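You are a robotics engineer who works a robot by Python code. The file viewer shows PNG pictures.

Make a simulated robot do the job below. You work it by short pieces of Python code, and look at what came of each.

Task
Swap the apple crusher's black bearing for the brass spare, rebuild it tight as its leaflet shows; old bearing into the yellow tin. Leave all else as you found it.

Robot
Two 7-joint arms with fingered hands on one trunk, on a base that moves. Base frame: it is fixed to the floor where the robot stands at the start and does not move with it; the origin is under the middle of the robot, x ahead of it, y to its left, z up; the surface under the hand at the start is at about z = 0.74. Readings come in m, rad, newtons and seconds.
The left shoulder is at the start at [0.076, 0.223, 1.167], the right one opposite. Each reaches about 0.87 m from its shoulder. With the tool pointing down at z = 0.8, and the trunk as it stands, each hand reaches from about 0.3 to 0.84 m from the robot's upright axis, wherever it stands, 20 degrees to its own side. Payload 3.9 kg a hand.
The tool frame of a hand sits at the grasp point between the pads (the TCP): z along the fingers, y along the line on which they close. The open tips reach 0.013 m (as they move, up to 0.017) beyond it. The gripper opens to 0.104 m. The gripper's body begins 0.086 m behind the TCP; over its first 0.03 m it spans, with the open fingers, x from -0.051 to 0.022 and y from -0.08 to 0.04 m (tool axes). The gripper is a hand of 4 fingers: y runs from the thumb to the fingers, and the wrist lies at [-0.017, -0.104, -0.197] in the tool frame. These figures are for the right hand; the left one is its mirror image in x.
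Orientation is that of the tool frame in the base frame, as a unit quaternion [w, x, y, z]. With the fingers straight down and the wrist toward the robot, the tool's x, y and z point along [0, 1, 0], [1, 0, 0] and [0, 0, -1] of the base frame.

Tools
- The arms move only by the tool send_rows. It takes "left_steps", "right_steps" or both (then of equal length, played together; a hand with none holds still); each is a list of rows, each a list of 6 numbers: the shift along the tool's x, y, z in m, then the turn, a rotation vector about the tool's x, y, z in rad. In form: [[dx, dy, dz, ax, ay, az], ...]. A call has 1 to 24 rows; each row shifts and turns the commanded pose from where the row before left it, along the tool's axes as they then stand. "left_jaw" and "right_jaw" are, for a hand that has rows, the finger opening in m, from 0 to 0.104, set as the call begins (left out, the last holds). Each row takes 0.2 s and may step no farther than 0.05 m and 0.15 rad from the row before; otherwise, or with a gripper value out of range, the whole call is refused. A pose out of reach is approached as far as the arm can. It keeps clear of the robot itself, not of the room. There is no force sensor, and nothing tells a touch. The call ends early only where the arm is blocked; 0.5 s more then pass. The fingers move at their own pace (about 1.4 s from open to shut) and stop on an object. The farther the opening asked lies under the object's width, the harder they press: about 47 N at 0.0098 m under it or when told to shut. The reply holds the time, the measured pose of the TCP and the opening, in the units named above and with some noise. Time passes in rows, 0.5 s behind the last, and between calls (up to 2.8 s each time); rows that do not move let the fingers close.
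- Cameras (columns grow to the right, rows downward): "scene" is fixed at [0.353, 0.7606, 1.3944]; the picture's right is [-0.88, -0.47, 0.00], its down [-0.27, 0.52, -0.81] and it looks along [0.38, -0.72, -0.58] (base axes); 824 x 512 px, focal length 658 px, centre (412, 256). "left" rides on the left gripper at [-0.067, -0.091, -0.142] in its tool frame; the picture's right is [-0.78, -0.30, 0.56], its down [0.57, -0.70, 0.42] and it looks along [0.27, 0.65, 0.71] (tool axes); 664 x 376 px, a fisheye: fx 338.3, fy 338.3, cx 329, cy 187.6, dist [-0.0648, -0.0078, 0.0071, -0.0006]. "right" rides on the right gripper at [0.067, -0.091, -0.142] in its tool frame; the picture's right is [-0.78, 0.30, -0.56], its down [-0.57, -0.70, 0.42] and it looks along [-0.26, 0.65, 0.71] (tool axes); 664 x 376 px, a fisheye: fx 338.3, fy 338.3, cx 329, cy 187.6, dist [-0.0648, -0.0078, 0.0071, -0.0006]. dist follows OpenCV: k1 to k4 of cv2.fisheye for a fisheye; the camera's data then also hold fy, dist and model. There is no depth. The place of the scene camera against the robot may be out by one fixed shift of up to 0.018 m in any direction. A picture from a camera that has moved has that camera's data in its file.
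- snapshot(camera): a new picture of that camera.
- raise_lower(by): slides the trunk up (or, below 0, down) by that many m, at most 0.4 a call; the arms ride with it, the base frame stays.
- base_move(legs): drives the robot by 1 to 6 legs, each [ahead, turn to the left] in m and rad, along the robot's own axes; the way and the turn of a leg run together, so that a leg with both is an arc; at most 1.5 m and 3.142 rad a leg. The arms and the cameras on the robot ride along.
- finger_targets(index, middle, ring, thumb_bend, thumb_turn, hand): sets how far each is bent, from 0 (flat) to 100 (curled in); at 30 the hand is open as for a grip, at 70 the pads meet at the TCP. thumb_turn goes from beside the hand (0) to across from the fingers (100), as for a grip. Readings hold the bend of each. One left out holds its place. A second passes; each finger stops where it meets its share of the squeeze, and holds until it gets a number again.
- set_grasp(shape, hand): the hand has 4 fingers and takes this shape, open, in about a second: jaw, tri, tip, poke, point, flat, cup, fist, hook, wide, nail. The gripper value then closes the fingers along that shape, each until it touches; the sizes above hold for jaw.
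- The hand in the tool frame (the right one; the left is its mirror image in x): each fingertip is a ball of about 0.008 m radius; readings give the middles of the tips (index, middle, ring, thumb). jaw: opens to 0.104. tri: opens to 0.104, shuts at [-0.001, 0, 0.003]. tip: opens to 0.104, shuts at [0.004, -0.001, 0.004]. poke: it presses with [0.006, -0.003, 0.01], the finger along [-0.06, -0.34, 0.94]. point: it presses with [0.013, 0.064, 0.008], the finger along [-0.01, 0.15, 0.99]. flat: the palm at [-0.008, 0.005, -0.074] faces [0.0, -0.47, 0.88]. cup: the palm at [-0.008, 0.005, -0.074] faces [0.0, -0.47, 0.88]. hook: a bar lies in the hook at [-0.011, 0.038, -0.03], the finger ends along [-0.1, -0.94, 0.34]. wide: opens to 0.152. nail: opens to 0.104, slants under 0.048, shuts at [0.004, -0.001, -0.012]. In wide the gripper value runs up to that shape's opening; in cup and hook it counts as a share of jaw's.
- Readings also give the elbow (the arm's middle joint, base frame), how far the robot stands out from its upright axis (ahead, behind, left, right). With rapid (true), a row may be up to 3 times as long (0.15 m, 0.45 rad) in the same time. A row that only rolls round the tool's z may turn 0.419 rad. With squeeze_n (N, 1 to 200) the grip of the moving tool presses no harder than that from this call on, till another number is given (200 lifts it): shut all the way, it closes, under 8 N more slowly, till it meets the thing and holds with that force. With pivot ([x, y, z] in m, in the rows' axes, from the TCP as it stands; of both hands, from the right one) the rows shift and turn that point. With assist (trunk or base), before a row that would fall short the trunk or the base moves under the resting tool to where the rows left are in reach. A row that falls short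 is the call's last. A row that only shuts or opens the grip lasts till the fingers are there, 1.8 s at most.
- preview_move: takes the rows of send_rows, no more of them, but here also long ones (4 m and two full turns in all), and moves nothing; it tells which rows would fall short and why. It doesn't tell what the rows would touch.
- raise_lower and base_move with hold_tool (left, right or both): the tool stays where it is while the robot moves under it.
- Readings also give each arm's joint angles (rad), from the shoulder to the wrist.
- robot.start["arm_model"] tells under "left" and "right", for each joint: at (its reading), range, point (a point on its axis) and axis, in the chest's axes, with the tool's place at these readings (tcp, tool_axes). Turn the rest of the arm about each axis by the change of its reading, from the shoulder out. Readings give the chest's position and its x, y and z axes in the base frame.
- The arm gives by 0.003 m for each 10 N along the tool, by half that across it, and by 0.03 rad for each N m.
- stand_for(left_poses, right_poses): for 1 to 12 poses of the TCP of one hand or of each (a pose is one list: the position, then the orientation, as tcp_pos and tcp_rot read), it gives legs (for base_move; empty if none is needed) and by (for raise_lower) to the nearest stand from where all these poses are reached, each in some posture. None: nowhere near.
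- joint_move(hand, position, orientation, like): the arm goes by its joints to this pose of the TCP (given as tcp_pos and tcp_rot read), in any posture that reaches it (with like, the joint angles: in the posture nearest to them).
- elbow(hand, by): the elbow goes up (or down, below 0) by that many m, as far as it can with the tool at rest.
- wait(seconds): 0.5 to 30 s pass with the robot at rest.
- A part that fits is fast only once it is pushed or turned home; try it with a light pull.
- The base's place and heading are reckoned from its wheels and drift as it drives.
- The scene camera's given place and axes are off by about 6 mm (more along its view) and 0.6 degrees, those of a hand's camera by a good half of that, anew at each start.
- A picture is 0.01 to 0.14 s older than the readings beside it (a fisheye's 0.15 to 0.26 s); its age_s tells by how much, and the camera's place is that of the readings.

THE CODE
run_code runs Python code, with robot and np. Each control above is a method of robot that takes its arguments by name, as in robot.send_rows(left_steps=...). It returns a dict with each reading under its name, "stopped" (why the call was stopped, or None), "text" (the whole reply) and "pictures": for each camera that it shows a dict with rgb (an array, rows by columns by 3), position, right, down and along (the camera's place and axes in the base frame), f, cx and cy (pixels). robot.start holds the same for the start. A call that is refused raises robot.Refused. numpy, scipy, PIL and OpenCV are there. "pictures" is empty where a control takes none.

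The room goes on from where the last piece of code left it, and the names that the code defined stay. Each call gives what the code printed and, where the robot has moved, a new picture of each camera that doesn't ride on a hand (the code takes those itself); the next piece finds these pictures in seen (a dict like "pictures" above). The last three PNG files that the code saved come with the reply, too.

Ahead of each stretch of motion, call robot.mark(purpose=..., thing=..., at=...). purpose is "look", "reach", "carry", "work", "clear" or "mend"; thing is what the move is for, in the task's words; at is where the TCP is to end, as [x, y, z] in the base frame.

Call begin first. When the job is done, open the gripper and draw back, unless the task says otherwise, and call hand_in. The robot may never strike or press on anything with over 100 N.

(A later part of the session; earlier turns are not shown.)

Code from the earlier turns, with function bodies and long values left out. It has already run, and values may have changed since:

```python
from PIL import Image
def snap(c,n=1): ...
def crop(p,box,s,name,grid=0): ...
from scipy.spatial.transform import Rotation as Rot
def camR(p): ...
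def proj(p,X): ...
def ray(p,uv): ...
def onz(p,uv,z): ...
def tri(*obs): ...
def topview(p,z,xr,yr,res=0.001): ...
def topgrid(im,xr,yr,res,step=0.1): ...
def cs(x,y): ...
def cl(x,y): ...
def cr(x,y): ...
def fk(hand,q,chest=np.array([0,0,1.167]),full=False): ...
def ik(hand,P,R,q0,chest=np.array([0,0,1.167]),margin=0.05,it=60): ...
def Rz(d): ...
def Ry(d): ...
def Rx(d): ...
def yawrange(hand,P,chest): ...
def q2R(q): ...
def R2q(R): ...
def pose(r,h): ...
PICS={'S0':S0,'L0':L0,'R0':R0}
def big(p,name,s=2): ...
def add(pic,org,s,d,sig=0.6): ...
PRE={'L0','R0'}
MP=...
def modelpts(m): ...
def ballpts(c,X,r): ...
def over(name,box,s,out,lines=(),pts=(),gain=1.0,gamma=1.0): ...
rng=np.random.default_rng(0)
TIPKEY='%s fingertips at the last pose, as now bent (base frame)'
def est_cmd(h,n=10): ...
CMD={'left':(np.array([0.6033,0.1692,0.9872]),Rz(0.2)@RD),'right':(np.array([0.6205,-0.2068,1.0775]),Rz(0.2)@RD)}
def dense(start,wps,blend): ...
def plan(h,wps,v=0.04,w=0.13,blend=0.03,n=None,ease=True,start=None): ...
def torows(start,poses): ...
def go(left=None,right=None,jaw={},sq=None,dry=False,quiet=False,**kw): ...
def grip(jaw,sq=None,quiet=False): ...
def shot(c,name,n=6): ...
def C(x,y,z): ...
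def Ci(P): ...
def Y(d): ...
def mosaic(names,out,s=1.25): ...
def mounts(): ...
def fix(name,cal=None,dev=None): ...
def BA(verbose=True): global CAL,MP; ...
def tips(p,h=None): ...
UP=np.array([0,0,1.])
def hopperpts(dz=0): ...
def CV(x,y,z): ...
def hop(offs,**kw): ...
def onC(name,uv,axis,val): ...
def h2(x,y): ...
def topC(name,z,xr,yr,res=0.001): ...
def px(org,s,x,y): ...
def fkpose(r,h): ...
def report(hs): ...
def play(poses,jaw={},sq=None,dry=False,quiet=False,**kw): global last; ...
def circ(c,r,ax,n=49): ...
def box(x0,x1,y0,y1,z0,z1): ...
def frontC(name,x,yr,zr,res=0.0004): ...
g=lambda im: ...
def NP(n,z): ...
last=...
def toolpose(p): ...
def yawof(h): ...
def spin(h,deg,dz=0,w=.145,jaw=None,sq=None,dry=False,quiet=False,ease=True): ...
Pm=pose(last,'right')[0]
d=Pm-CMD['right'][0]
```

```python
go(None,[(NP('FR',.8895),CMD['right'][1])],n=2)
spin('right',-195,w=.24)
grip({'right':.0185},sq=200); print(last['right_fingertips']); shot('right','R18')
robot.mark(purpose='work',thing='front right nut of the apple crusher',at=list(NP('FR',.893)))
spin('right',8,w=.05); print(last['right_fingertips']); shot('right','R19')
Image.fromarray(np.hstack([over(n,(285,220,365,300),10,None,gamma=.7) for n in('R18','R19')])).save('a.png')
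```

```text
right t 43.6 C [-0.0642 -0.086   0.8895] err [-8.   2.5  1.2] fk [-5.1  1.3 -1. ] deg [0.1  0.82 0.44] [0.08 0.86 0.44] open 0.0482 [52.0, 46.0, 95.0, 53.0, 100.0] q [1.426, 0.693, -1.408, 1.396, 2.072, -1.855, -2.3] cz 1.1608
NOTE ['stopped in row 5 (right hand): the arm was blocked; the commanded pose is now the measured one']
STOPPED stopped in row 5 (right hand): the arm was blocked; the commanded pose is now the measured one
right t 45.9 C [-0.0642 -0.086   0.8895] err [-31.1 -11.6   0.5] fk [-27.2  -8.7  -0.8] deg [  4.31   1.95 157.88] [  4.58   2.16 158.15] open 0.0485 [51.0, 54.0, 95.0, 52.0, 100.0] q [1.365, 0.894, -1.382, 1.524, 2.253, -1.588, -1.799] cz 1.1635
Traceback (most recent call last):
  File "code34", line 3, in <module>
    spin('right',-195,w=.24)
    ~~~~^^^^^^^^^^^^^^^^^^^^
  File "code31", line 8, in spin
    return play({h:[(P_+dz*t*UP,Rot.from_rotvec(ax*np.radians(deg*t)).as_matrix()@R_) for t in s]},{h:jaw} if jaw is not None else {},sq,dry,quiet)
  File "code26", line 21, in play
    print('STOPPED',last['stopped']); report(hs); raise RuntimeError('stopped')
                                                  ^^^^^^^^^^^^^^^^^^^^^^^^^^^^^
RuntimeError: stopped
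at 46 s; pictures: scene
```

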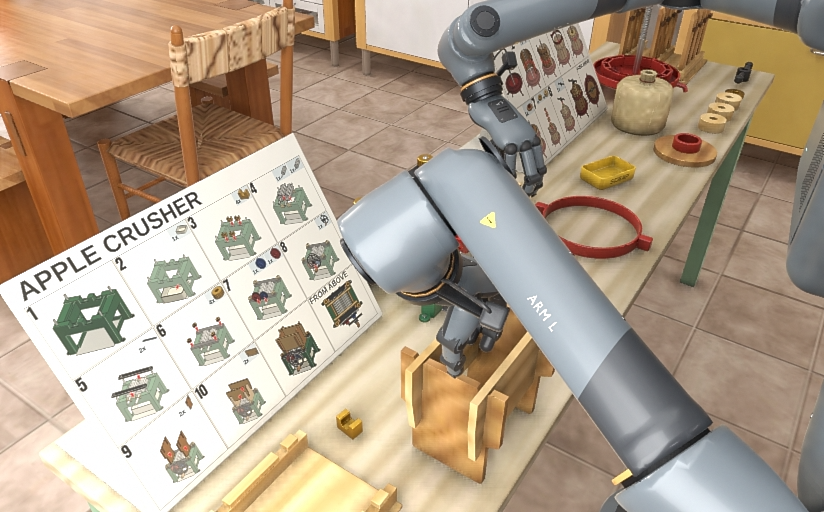

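```python
print(last['text'])
P_,R_,s=est_cmd('right',14); CMD['right']=(P_,Rot.from_matrix([R_,fkpose(last,'right')[1],pose(last,'right')[1]]).mean(weights=[1,3,1]).as_matrix())
print(Ci(P_),yawof('right'),s); report(['right'])
shot('right','R18'); shot('scene','S18'); shot('left','L18')
print([Ci(t) for t in tips(dict(PICS['R18'],tp=fkpose(last,'right')))])
over('R18',(150,60,480,376),3.5,'a.png',gamma=.6); over('S18',(440,90,580,250),7,'b.png',gamma=.7); over('R17',(150,60,480,376),3.5,'c.png',gamma=.6);
```

```text
time_s: 45.9
left_tcp_pos: [0.5122, 0.2974, 0.9287]
left_tcp_rot: [0.001, 0.999, -0.053, 0.001]
left_opening: 0.0286
left_shape: jaw
left_bend: [57.0, 58.0, 57.0, 60.0, 100.0]
left_fingertips: [[-0.0091, 0.0243, 0.0026], [0.0102, 0.0233, 0.0037], [0.032, 0.0234, 0.0013], [-0.0002, -0.0241, 0.0027]]
left_joint angles: [-0.068, 1.114, 0.222, 2.204, 1.866, -1.655, -1.044]
left_elbow: [0.212, 0.4844, 1.0413]
right_tcp_pos: [0.6195, -0.1245, 0.89]
right_tcp_rot: [-0.028, -0.516, 0.856, 0.009]
right_opening: 0.0485
right_shape: tri
right_bend: [51.0, 54.0, 95.0, 52.0, 100.0]
right_fingertips: [[0.0105, 0.0323, 0.0037], [-0.0114, 0.0289, 0.0021], [-0.0293, -0.0074, -0.0541], [0.0002, -0.0333, 0.0028]]
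right_joint angles: [1.365, 0.894, -1.382, 1.524, 2.253, -1.588, -1.799]
right_elbow: [0.4671, -0.362, 1.177]
right joints allow a turn about the tool's z of: [1.571, -1.571]
trunk travel left (down, up): [-0.615, 0.325]
robot x, y, heading: [0.1278, 0.0014, 0.001]
stands out: [0.664, 0.235, 0.564, 0.436]
chest position: [0.123, 0.0006, 1.1635]
chest axes: [[1.0, -0.0017, 0.0029], [0.0017, 1.0, -0.0003], [-0.0029, 0.0003, 1.0]]
stopped in row 5 (right hand): the arm was blocked; the commanded pose is now the measured one
[-0.0863 -0.1003  0.8889] 157.80015518695217 0.0004330685421834999
right t 45.9 C [-0.0863 -0.1003  0.8889] err [-7.7  0.4  1.1] fk [-3.7  3.3 -0.1] deg [0.16 0.07 0.09] [0.05 0.28 0.36] open 0.0485 [51.0, 54.0, 95.0, 52.0, 100.0] q [1.365, 0.894, -1.382, 1.524, 2.253, -1.588, -1.799] cz 1.1635
[array([-0.1244, -0.0952,  0.887 ]), array([-0.113 , -0.0761,  0.8875]), array([-0.0695, -0.0718,  0.9411]), array([-0.0597, -0.11  ,  0.8844])]
at 46 s; pictures: scene, a.png, b.png, c.png
```

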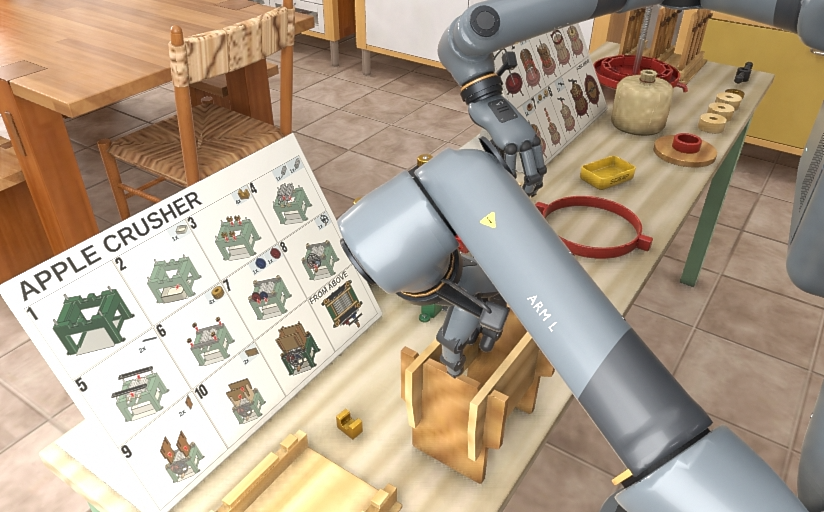

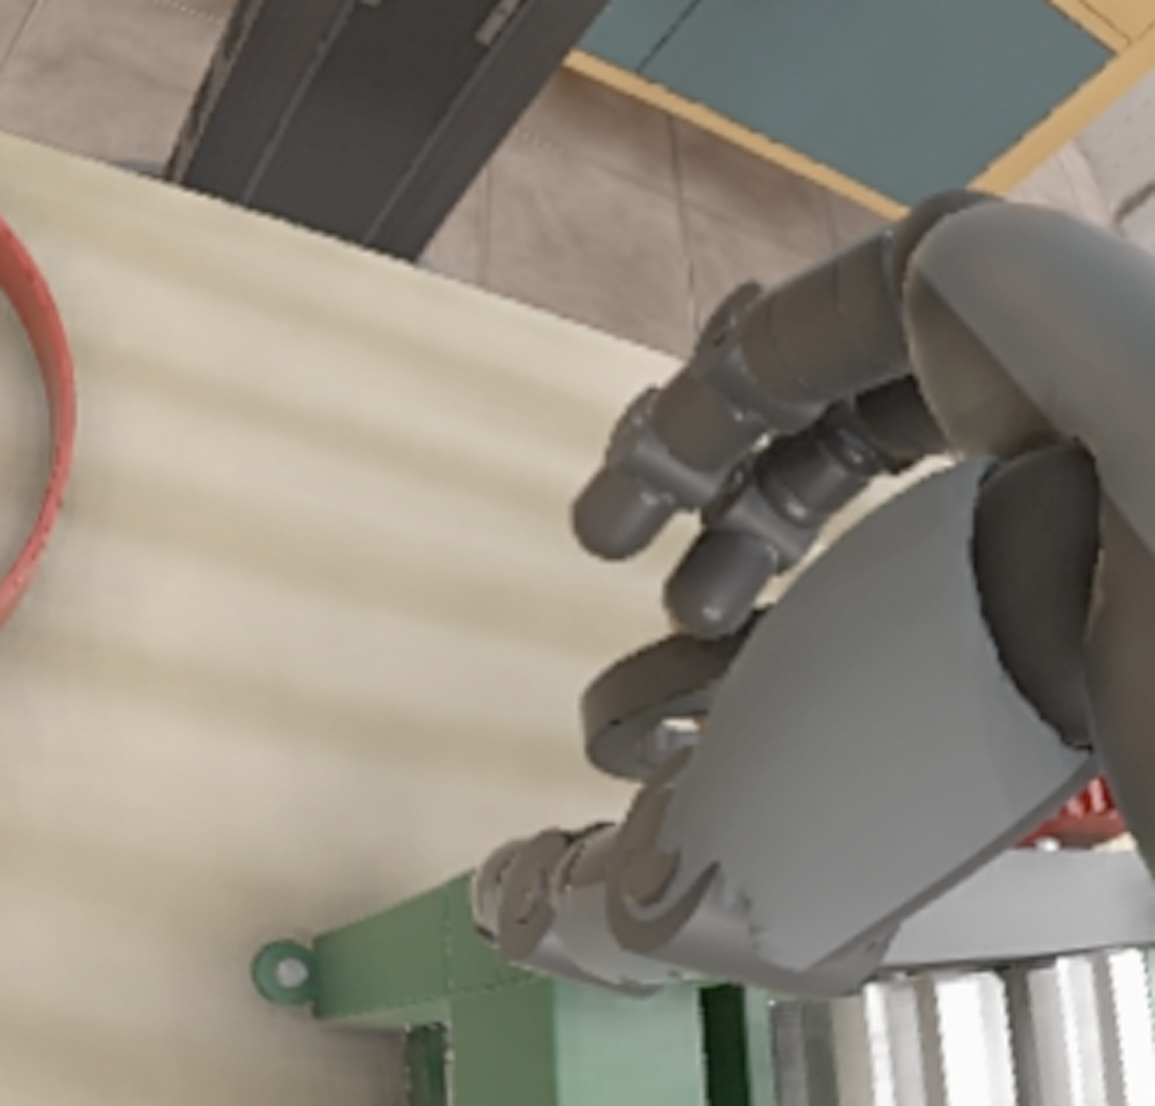

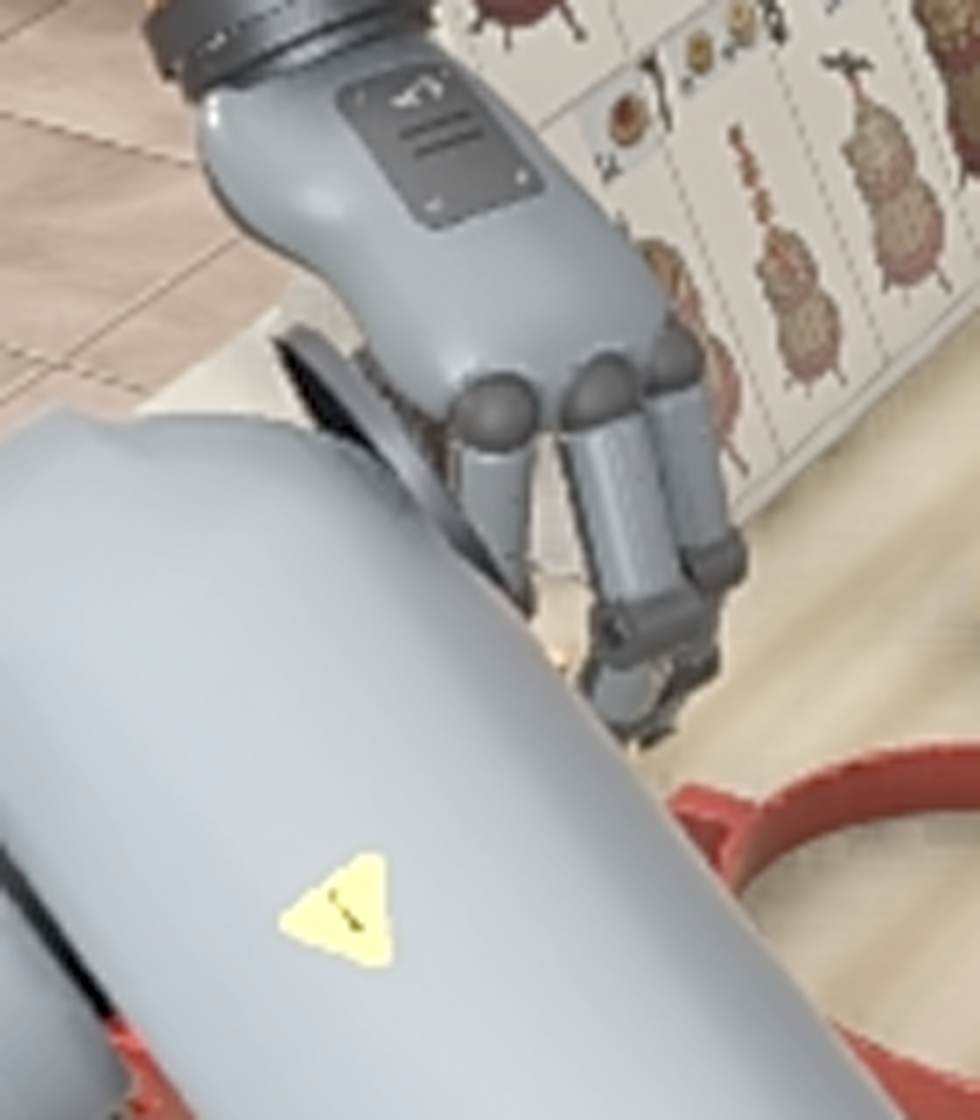

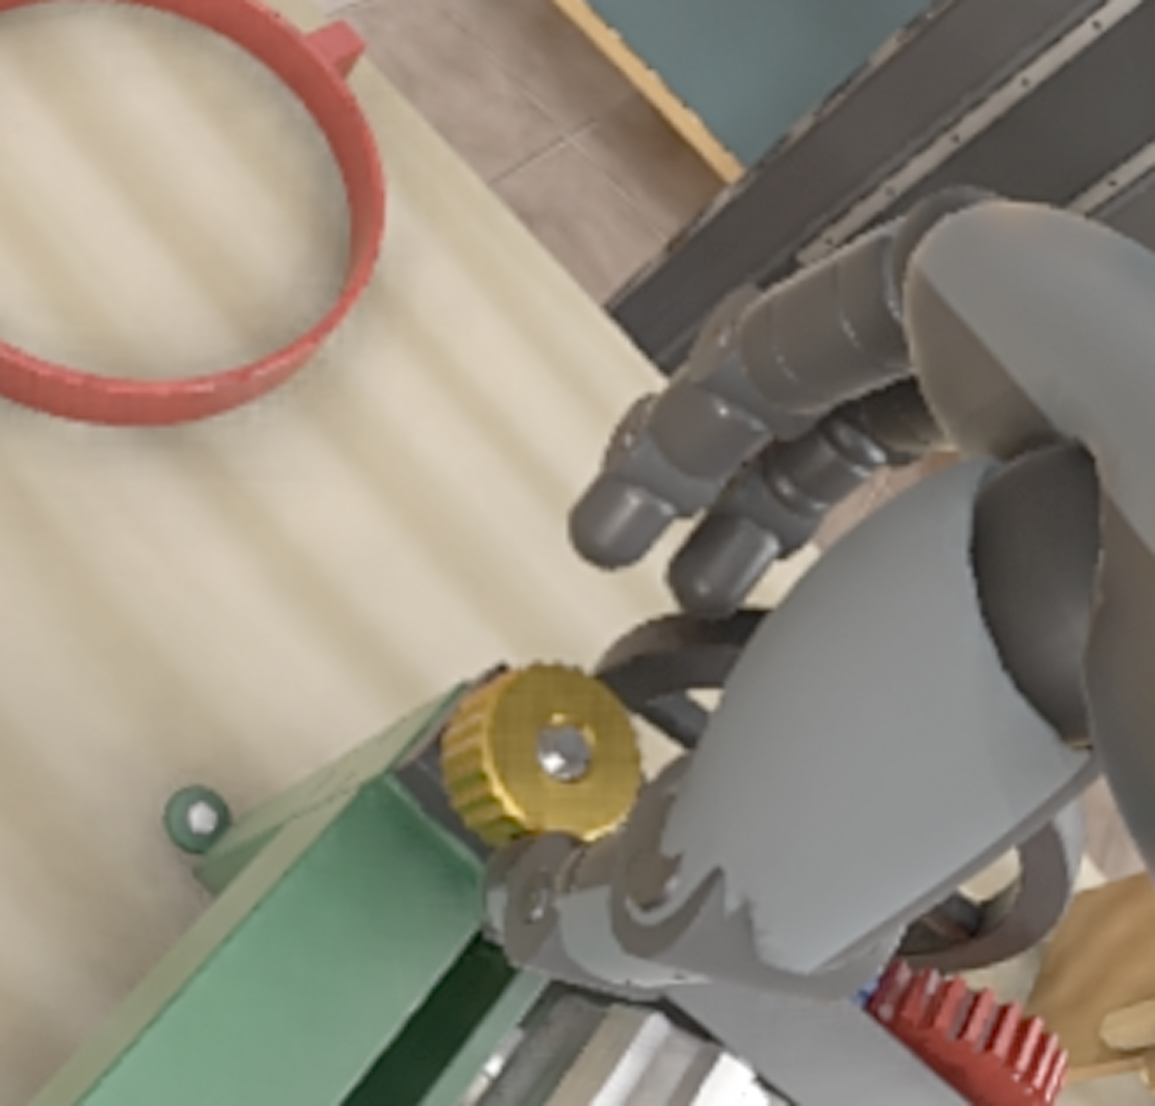

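```python
robot.mark(purpose='mend',thing='hand wheel of the apple crusher',at=list(C(-.098,-.106,.94)))
R_=CMD['right'][1]
go(None,[(C(-.098,-.106,.889),R_)],n=2); print(last['chest position'],last['robot x, y, heading'])
e=np.linalg.norm(pose(last,'right')[0]-CMD['right'][0])
assert e<.004
go(None,[(C(-.098,-.106,.945),Y(158))],v=.02); print(last['chest position'],last['chest axes'],last['robot x, y, heading'])
shot('right','R19'); big(PICS['R19'],'a.png')
```

```text
right t 46.8 C [-0.098 -0.106  0.889] err [ 0.5  0.6 -0.9] fk [ 0.   2.9 -1.8] deg [-0.02 -0.82 -1.23] [-0.14 -0.59 -0.83] open 0.0439 [51.0, 65.0, 95.0, 52.0, 100.0] q [1.354, 0.942, -1.379, 1.595, 2.243, -1.552, -1.77] cz 1.1625
[0.1262, -0.0011, 1.1625] [0.1281, 0.0014, 0.001]
right t 48.2 C [-0.098 -0.106  0.945] err [-1.  -0.4  0.3] fk [-0.7  2.1 -1.6] deg [-0.04 -0.83 -1.29] [-0.1  -0.78 -0.97] open 0.0499 [51.0, 50.0, 95.0, 52.0, 100.0] q [1.44, 1.042, -1.339, 1.698, 2.297, -1.566, -1.724] cz 1.1588
[0.1255, 0.0016, 1.1588] [[1.0, -0.0022, -0.0002], [0.0022, 1.0, 0.0], [0.0002, 0.0, 1.0]] [0.1278, 0.0014, 0.001]
at 48 s; pictures: scene, a.png
```

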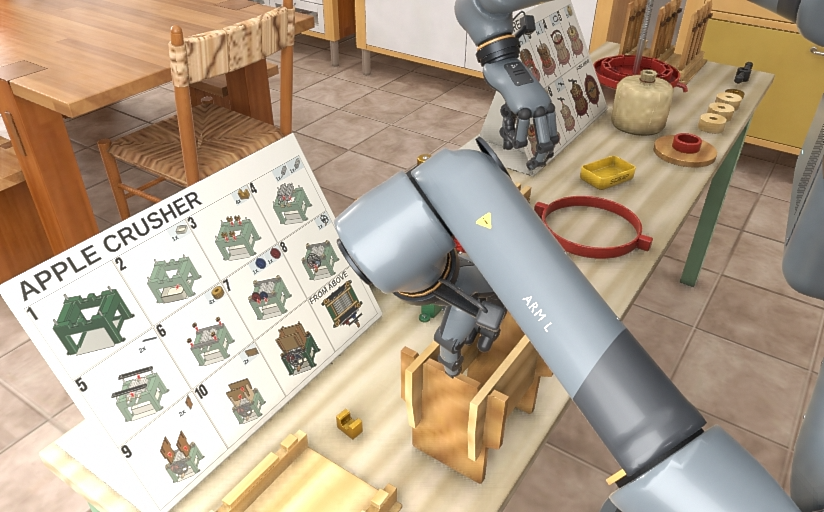

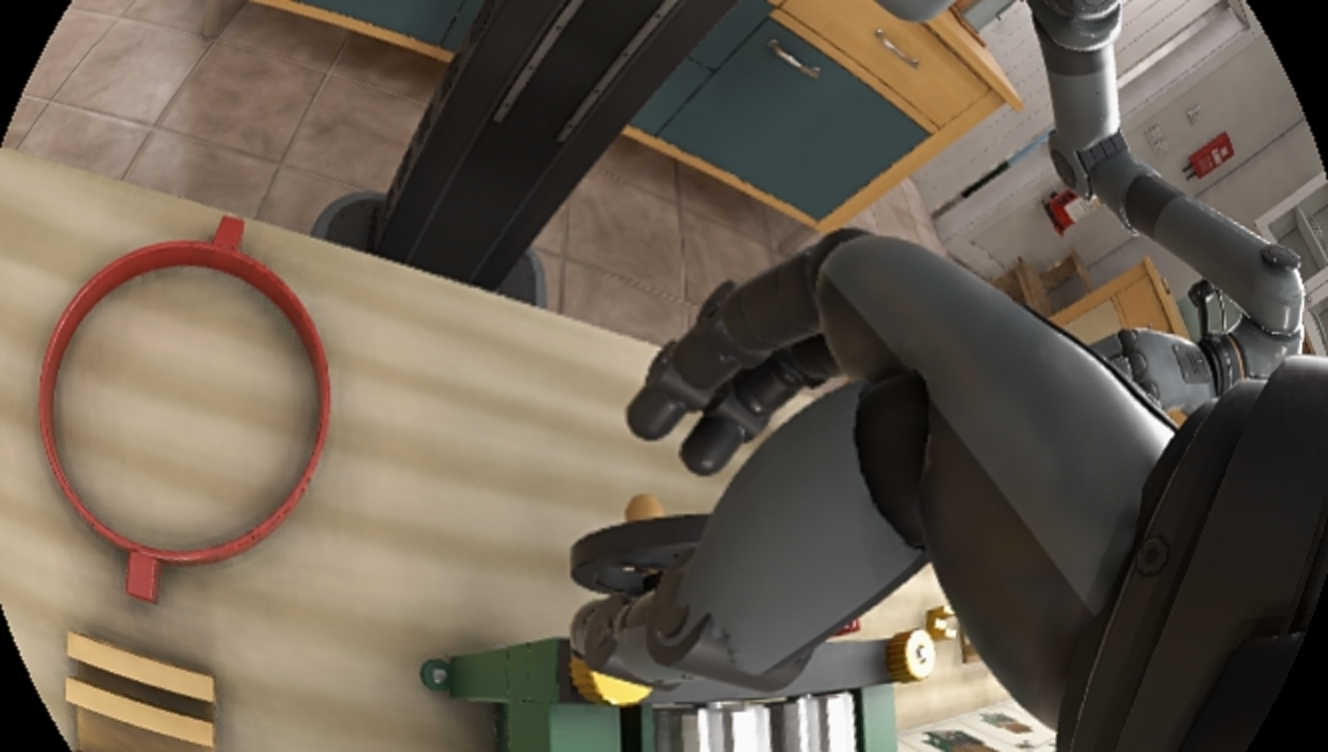

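```python
def resync(h,n=24,amp=.09):
    A=[];B=[]; ft=np.array(last[h+'_fingertips'])
    for i in range(3*n):
        d=rng.uniform(-amp,amp,3); r=robot.preview_move(**{h+'_steps':[list(d)+[0,0,0]]})
        if 'every row' in r['text']: A.append(d); B.append(np.array(r[TIPKEY%h]).mean(0))
        if len(A)>=n: break
    A=np.array(A);B=np.array(B); R=Rot.align_vectors(B-B.mean(0),A-A.mean(0))[0].as_matrix(); P=B.mean(0)-R@(A.mean(0)+ft.mean(0))
    print('resync',h,len(A),((P-CMD[h][0])*1000).round(1),np.degrees(Rot.from_matrix(R@CMD[h][1].T).as_rotvec()).round(2),'res',np.std(B-(A+ft.mean(0))@R.T-P).round(5)); CMD[h]=(P,R)
for h in('left','right'): resync(h)
for p in PICS.values():
    if p.get('hand','scene')!='scene' and 'tp' not in p and p['read']['time_s']<45: p['tp']=toolpose(p)
EP={k:(0 if k in PRE else 1) for k,p in PICS.items() if p.get('hand','scene')!='scene' and p['read']['time_s']<45}
CH=np.array([0.1268,0.0004,0]); HEAD=np.degrees(-.002)
def fkpose(r,h):
    P_,R_=fk(h,r[h+'_joint angles'],np.array([0,0,r['chest position'][2]])); return Rz(HEAD)@P_+CH,Rz(HEAD)@R_
report(['left','right'])
for k in('R18','L18','R19'): PICS[k].pop('tp',None)
wheel=[circ((x,-.0265,.861),.055,0) for x in(-.108,-.118)]
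over('R19',(190,230,500,376),5,'a.png',wheel+box(-.076,-.052,-.0995,.0995,.868,.876),pts=list(modelpts(MP).values())[:0]+[modelpts(MP)[k] for k in('studFL','footFR','studFR')],gamma=.6)
over('R4',(100,100,340,340),5,'b.png',wheel+box(-.076,-.052,-.0995,.0995,.868,.876),gamma=.6);
```

```text
resync left 24 [ 0.3 -2.3 -1.8] [-0.13  0.12 -0.31] res 0.00019
resync right 24 [-0.9  0.3  0.1] [-0.18 -0.91 -1.25] res 0.00014
left t 48.2 C [-0.2411  0.3083  0.9282] err [ 0.4 -0.3  0.5] fk [ 0.2  0.  -0.8] deg [0.02 0.   0.04] [ 0.01 -0.03  0.03] open 0.0286 [57.0, 58.0, 57.0, 60.0, 100.0] q [-0.068, 1.115, 0.23, 2.206, 1.873, -1.66, -1.04] cz 1.1588
right t 48.2 C [-0.0989 -0.1058  0.9451] err [-0.1 -0.7  0.2] fk [-0.9 -0.9 -1.6] deg [ 0.15  0.08 -0.04] [ 0.08  0.13 -0.03] open 0.0499 [51.0, 50.0, 95.0, 52.0, 100.0] q [1.44, 1.042, -1.339, 1.698, 2.297, -1.566, -1.724] cz 1.1588
at 48 s; pictures: scene, a.png, b.png
```

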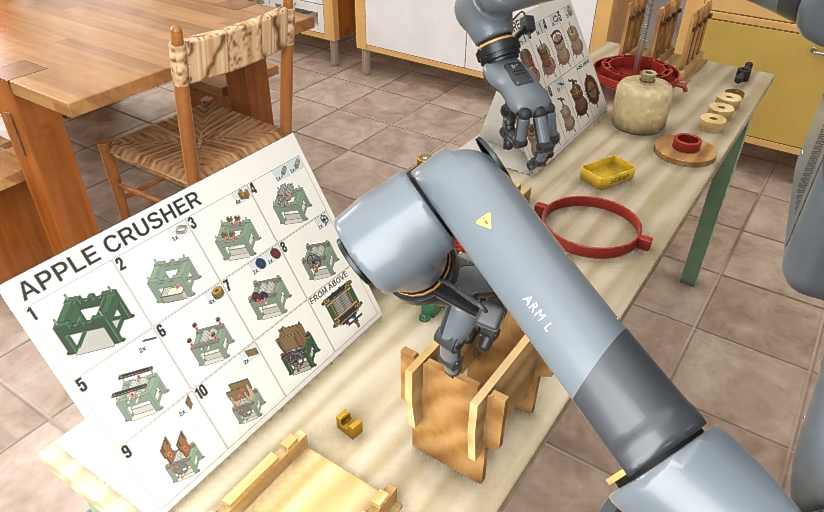

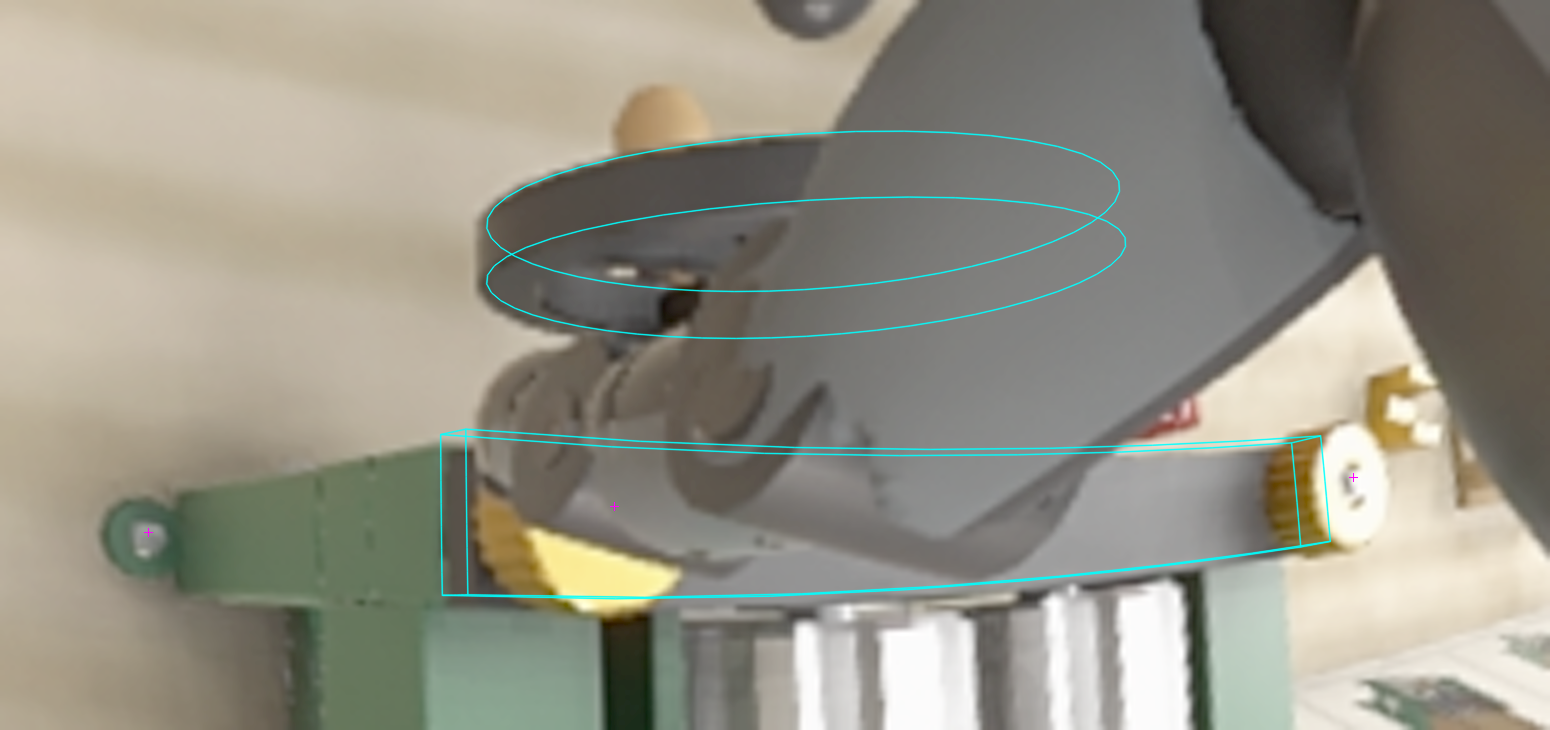

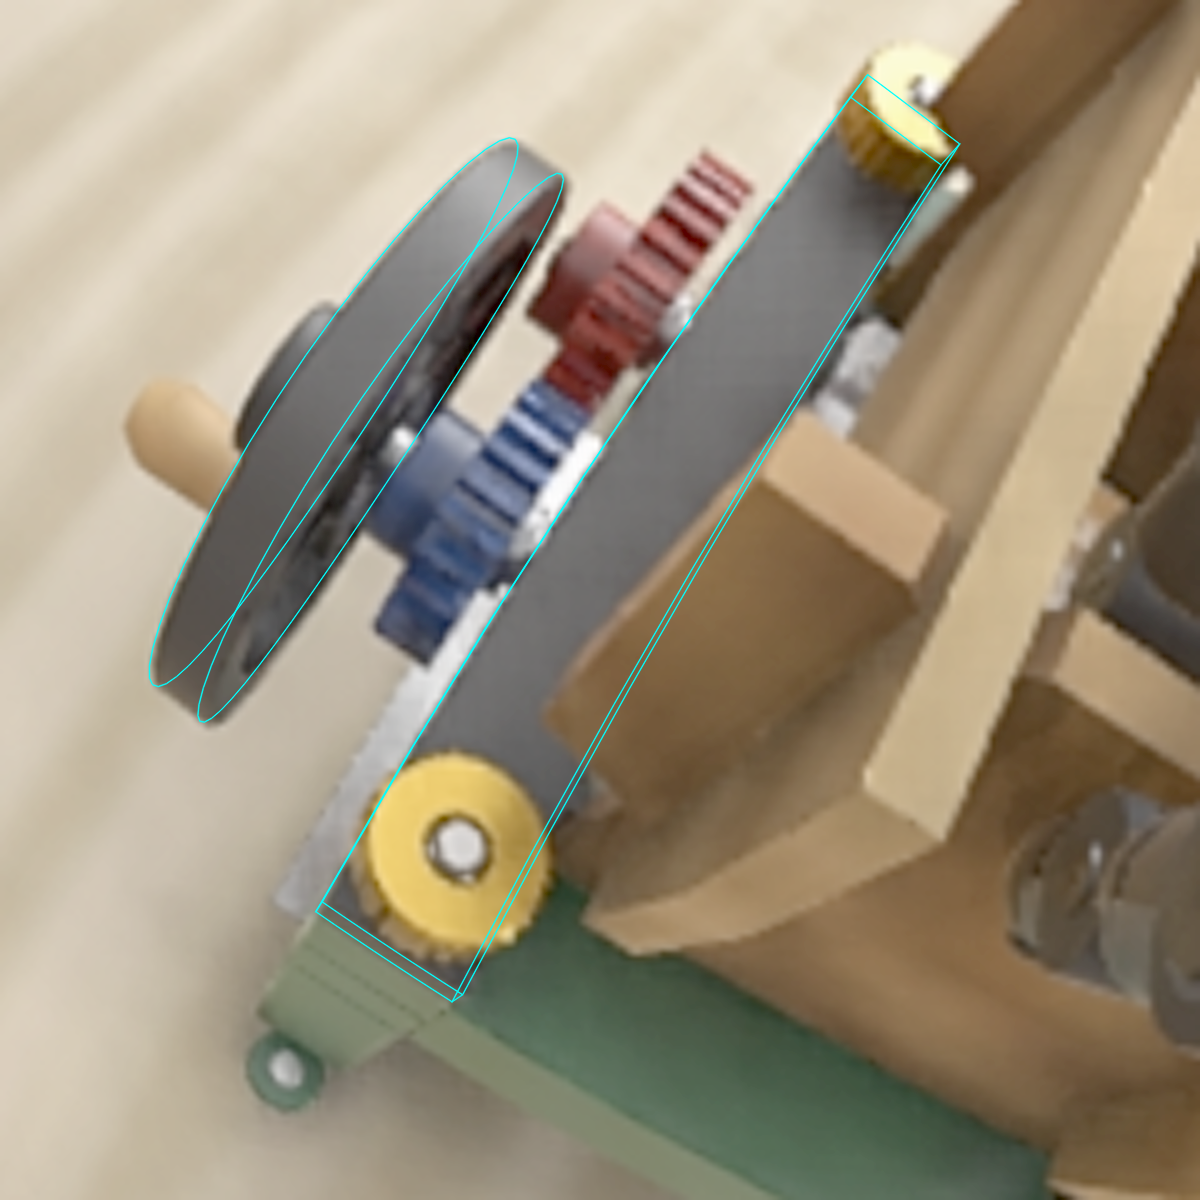

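```python
robot.mark(purpose='reach',thing='front right nut of the apple crusher',at=list(NP('FR',.8895)))
W=[(C(-.08,-.095,.945),Y(80)),(NP('FR',.925),Y(0))]
go(None,W,jaw={'right':.04},w=.145)
shot('right','R20')
over('R20',(60,0,420,376),4,'a.png',[circ((x,-.0265,.861),.055,0) for x in(-.108,-.118)],pts=[v for k,v in modelpts(MP).items() if k[:4] in('stud','foot')],gamma=.7);
```

```text
right t 52.6 C [-0.0642 -0.086   0.925 ] err [ 1.1  2.  -2.1] fk [-0.8  1.  -1.8] deg [ 0.16 -0.01 -0.13] [ 0.04  0.1  -0.05] open 0.0381 [55.0, 54.0, 95.0, 56.0, 100.0] q [1.396, 1.218, -1.62, 2.32, 0.73, -1.243, 1.74] cz 1.1636
at 53 s; pictures: scene, a.png
```

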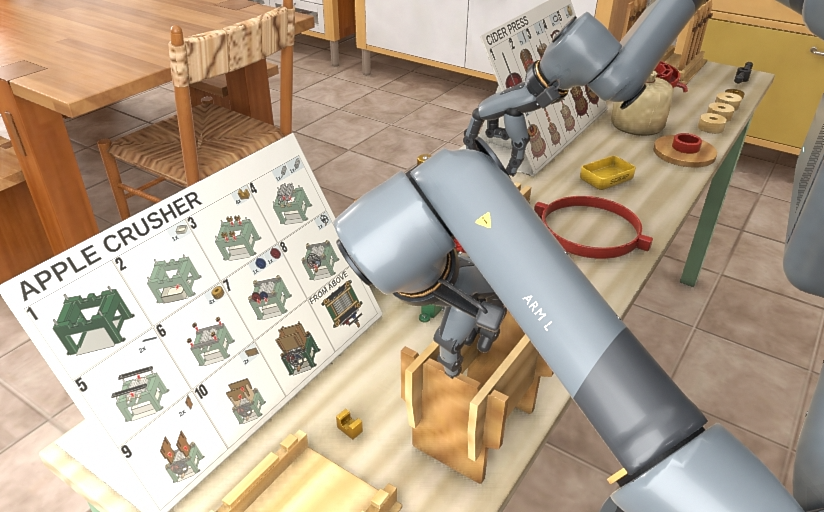

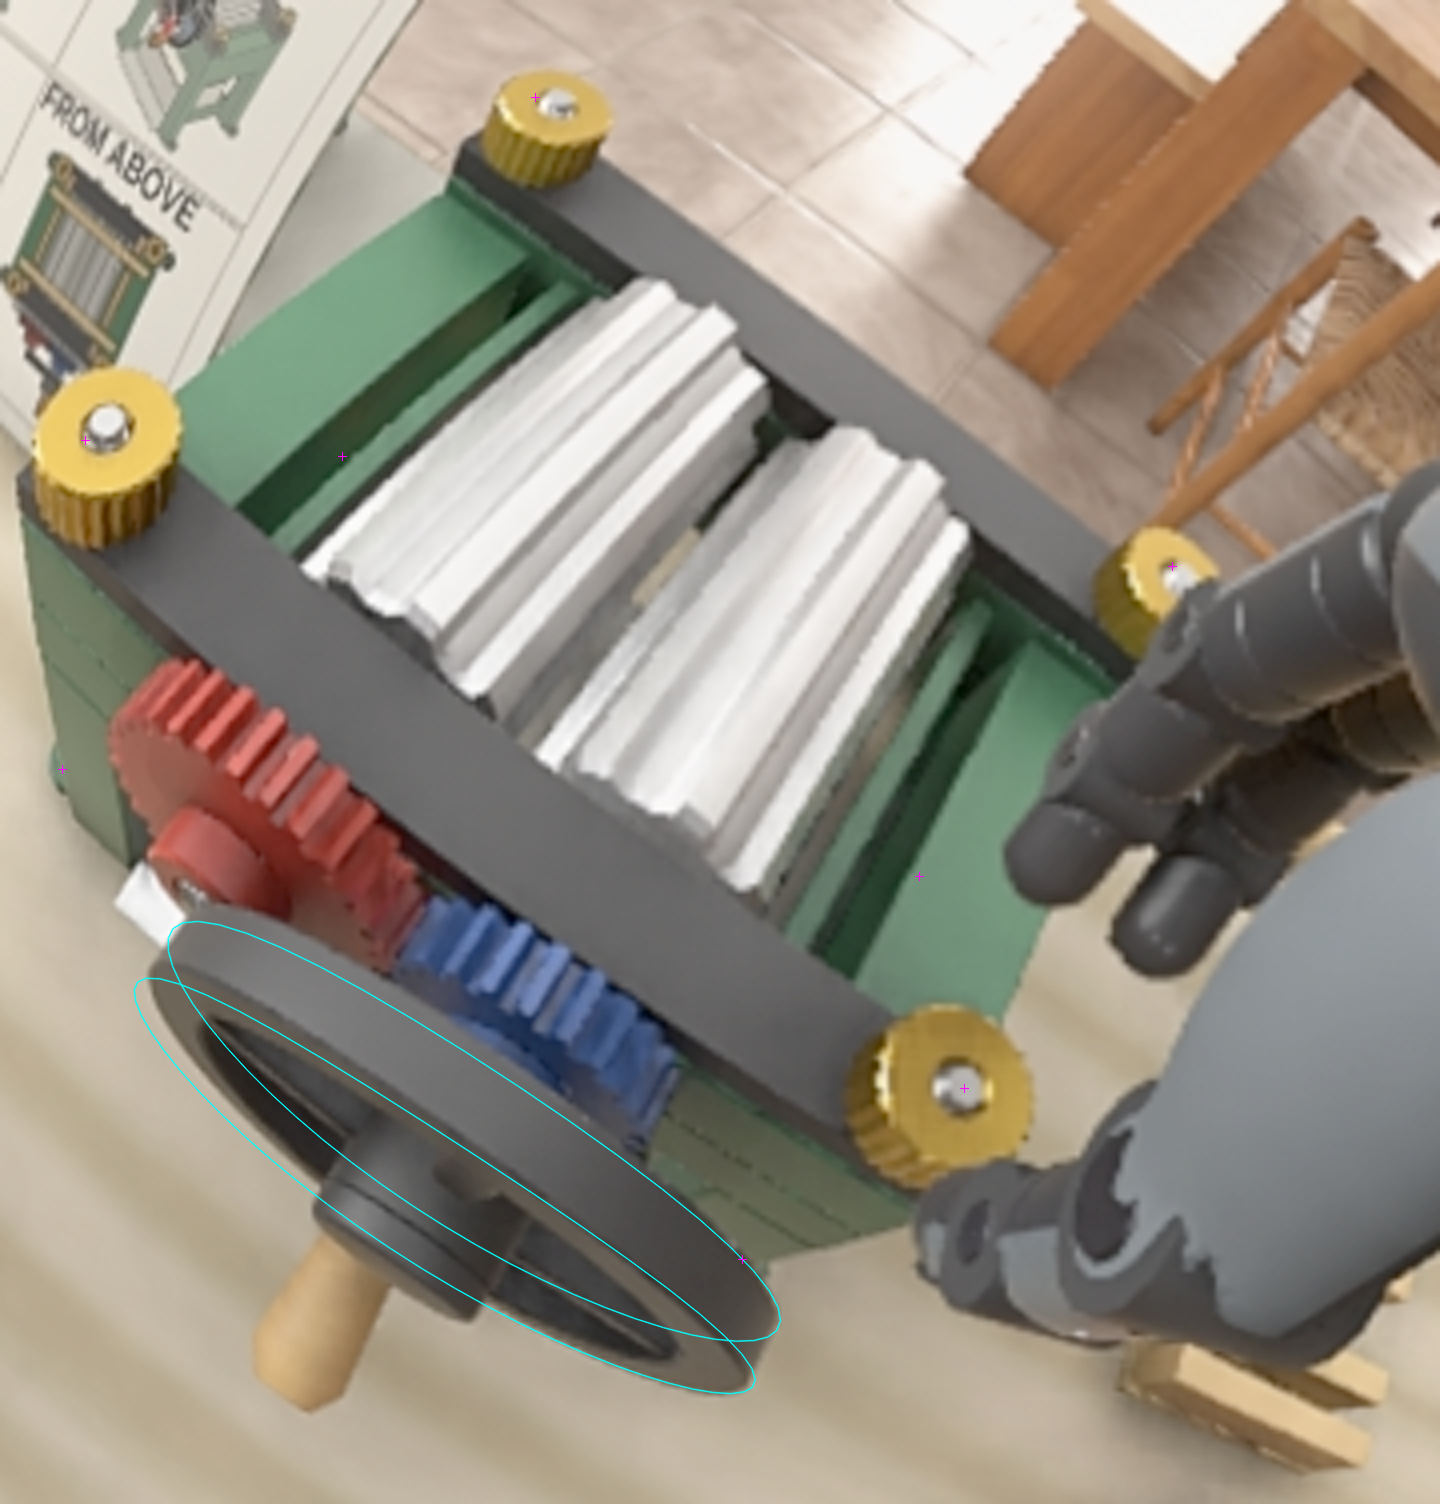

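```python
old=PICS['R20']; p=shot('right','R21'); print(p['position']-old['position'],p['along']-old['along'],p['age_s'],old['age_s'])
over('R21',(60,0,420,376),4,'a.png',[circ((x,-.0265,.861),.055,0) for x in(-.108,-.118)],pts=[v for k,v in modelpts(MP).items() if k[:4] in('stud','foot')],gamma=.7);
```

```text
[0. 0. 0.] [0. 0. 0.] 0.182 0.182
at 53 s; pictures: a.png
```

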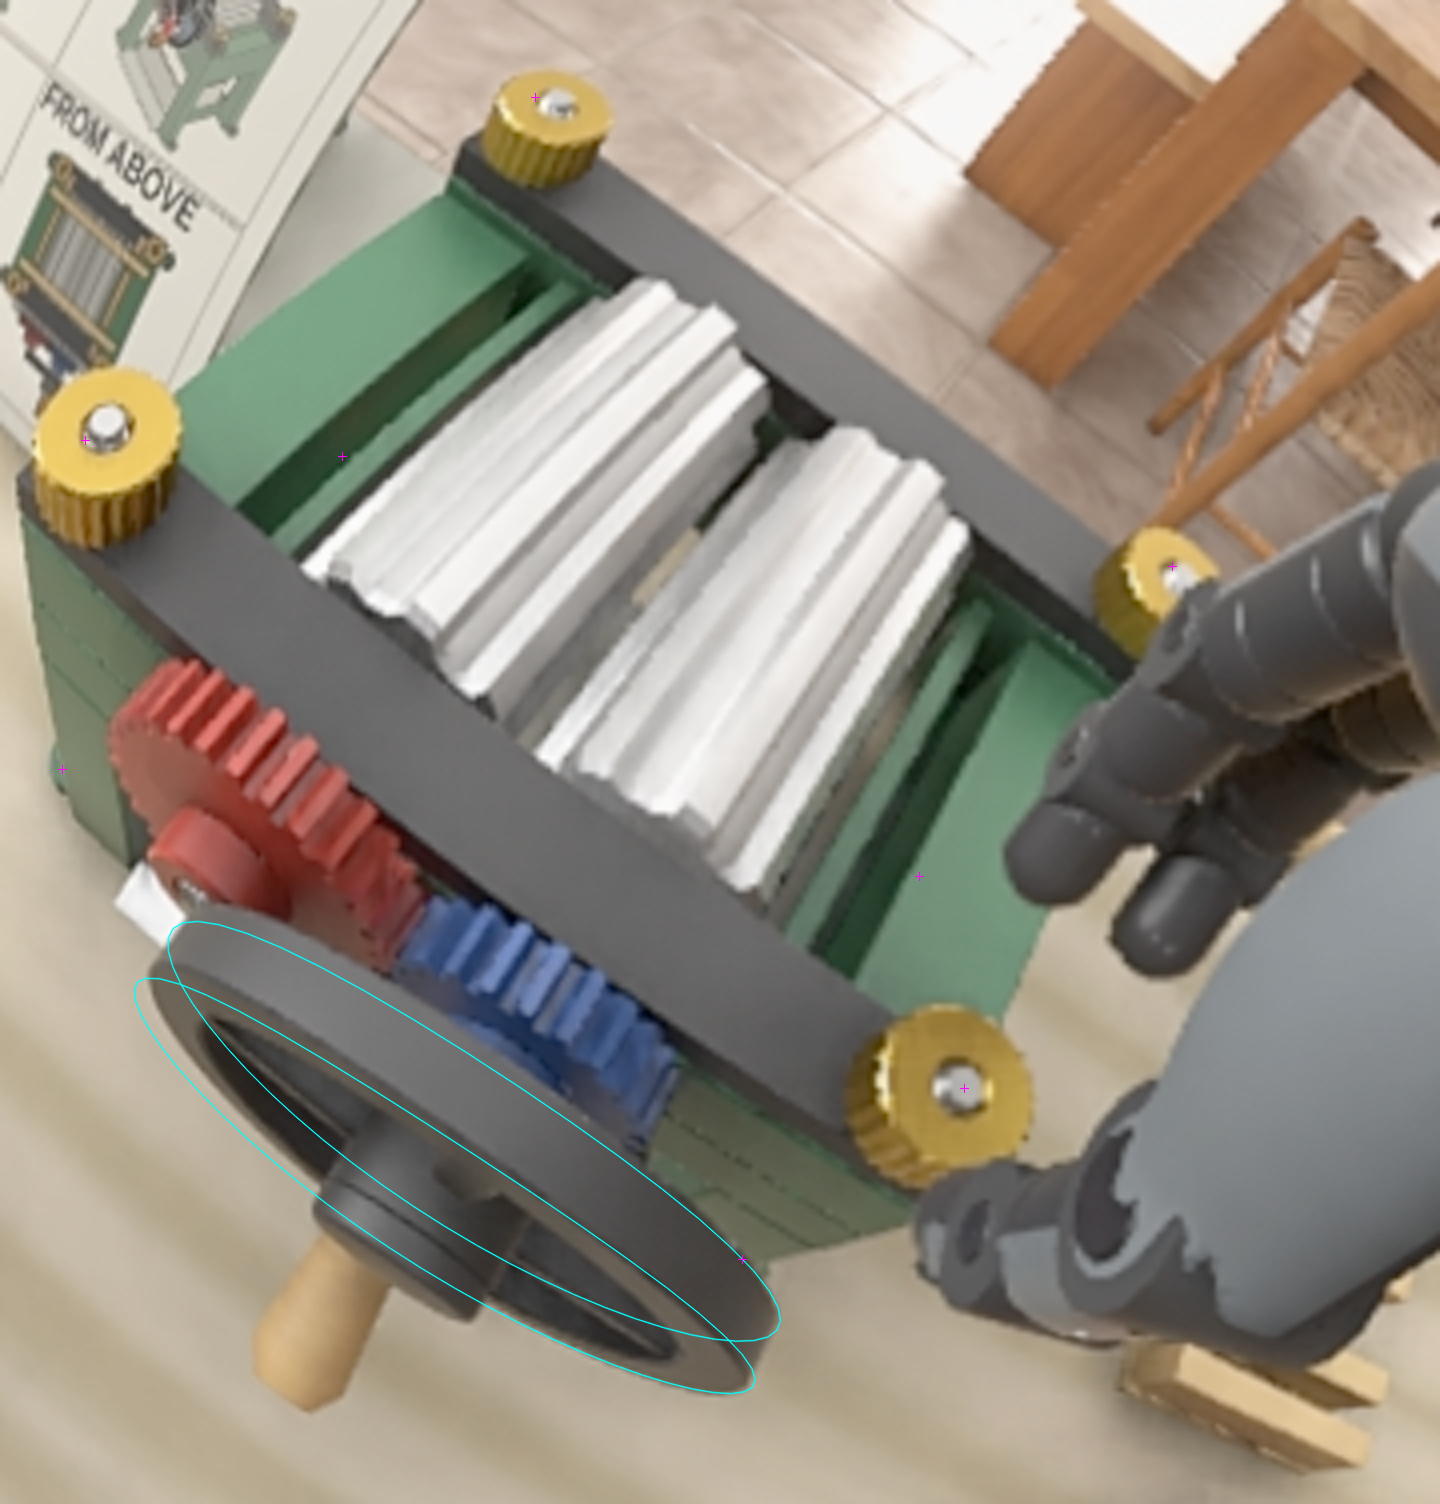

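```python
def easew(n):
    wt=np.ones(n)
    if n>2: wt[0]=wt[-1]=.5
    if n>5: wt[-2]=.6; wt[-1]=.2
    return wt
def plan(h,wps,v=0.04,w=0.14,blend=0.03,n=None,ease=True,start=None):
    D,lerp=dense(start or CMD[h],wps,blend)
    c=np.r_[0,np.cumsum([max(np.linalg.norm(b[0]-a[0])/v,Rot.from_matrix(a[1].T@b[1]).magnitude()/w)+1e-9 for a,b in zip(D,D[1:])])]
    if n is None:
        n=1
        while (easew(n).sum() if ease else n)<c[-1]-1e-4: n+=1
    wt=easew(n) if ease else np.ones(n)
    s=np.cumsum(wt)/wt.sum()*c[-1]; out=[]
    for x in s:
        j=min(np.searchsorted(c,x-1e-12),len(c)-1); j=max(j,1); out.append(lerp(D[j-1],D[j],min(1,(x-c[j-1])/(c[j]-c[j-1]))))
    return out
def spin(h,deg,dz=0,w=.145,jaw=None,sq=None,dry=False,quiet=False,ease=True):
    n=1
    while (easew(n).sum() if ease else n)<abs(np.radians(deg))/w: n+=1
    wt=easew(n) if ease else np.ones(n); s=np.cumsum(wt)/wt.sum(); P_,R_=CMD[h]; ax=-R_[:,2]
    return play({h:[(P_+dz*t*UP,Rot.from_rotvec(ax*np.radians(deg*t)).as_matrix()@R_) for t in s]},{h:jaw} if jaw is not None else {},sq,dry,quiet)
def err(h): return .35*(pose(last,h)[0]-CMD[h][0])+.65*(fkpose(last,h)[0]-CMD[h][0])
def guard(h,lim=.0035):
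    e=err(h)
    if np.linalg.norm(e)>lim: print('GUARD',h,(e*1000).round(1)); raise RuntimeError('off course')
def tipsxy(h): return (np.array(last[h+'_fingertips'])[[0,1,3]]*1000).round(1).tolist()
go(None,[(NP('FR',.8895),Y(0))],v=.012); guard('right')
grip({'right':.0185},sq=200); print(tipsxy('right')); shot('right','R22'); guard('right')
robot.mark(purpose='work',thing='front right nut of the apple crusher',at=list(NP('FR',.893)))
play({'right':[(CMD['right'][0],Y(a)) for a in(2.5,5,7.5,7.5)]}); print(tipsxy('right')); shot('right','R23')
Image.fromarray(np.hstack([over(n,(280,215,360,295),10,None,gamma=.7) for n in('R22','R23')])).save('a.png')
```

```text
right t 53.6 C [-0.0642 -0.086   0.8895] err [-1.5  0.6 -0.4] fk [-1.2  0.5  0. ] deg [0.   0.   0.03] [-0.01 -0.02  0.15] open 0.0381 [55.0, 54.0, 95.0, 56.0, 100.0] q [1.328, 1.18, -1.656, 2.281, 0.627, -1.218, 1.772] cz 1.1636
right t 54.9 C [-0.0642 -0.086   0.8895] err [-0.4  0.3 -0.1] fk [-0.3 -0.6  0.9] deg [-0.17 -0.15  0.03] [-0.11 -0.21  0.03] open 0.0208 [62.0, 64.0, 98.0, 62.0, 100.0] q [1.328, 1.182, -1.655, 2.281, 0.625, -1.22, 1.772] cz 1.1636
[[7.6, 18.3, 4.4], [-10.9, 15.8, 2.4], [-0.1, -18.0, 2.3]]
right t 56.2 C [-0.0642 -0.086   0.8895] err [-0.1  0.1 -0.4] fk [-0.3  0.4  0.4] deg [-0.41  0.07 -0.1 ] [-0.23 -0.01 -0.03] open 0.021 [62.0, 64.0, 99.0, 61.0, 100.0] q [1.323, 1.218, -1.66, 2.283, 0.614, -1.115, 1.651] cz 1.1636
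[[7.6, 18.3, 4.4], [-10.3, 16.1, 4.1], [0.0, -19.2, 2.6]]
at 56 s; pictures: scene, a.png
```

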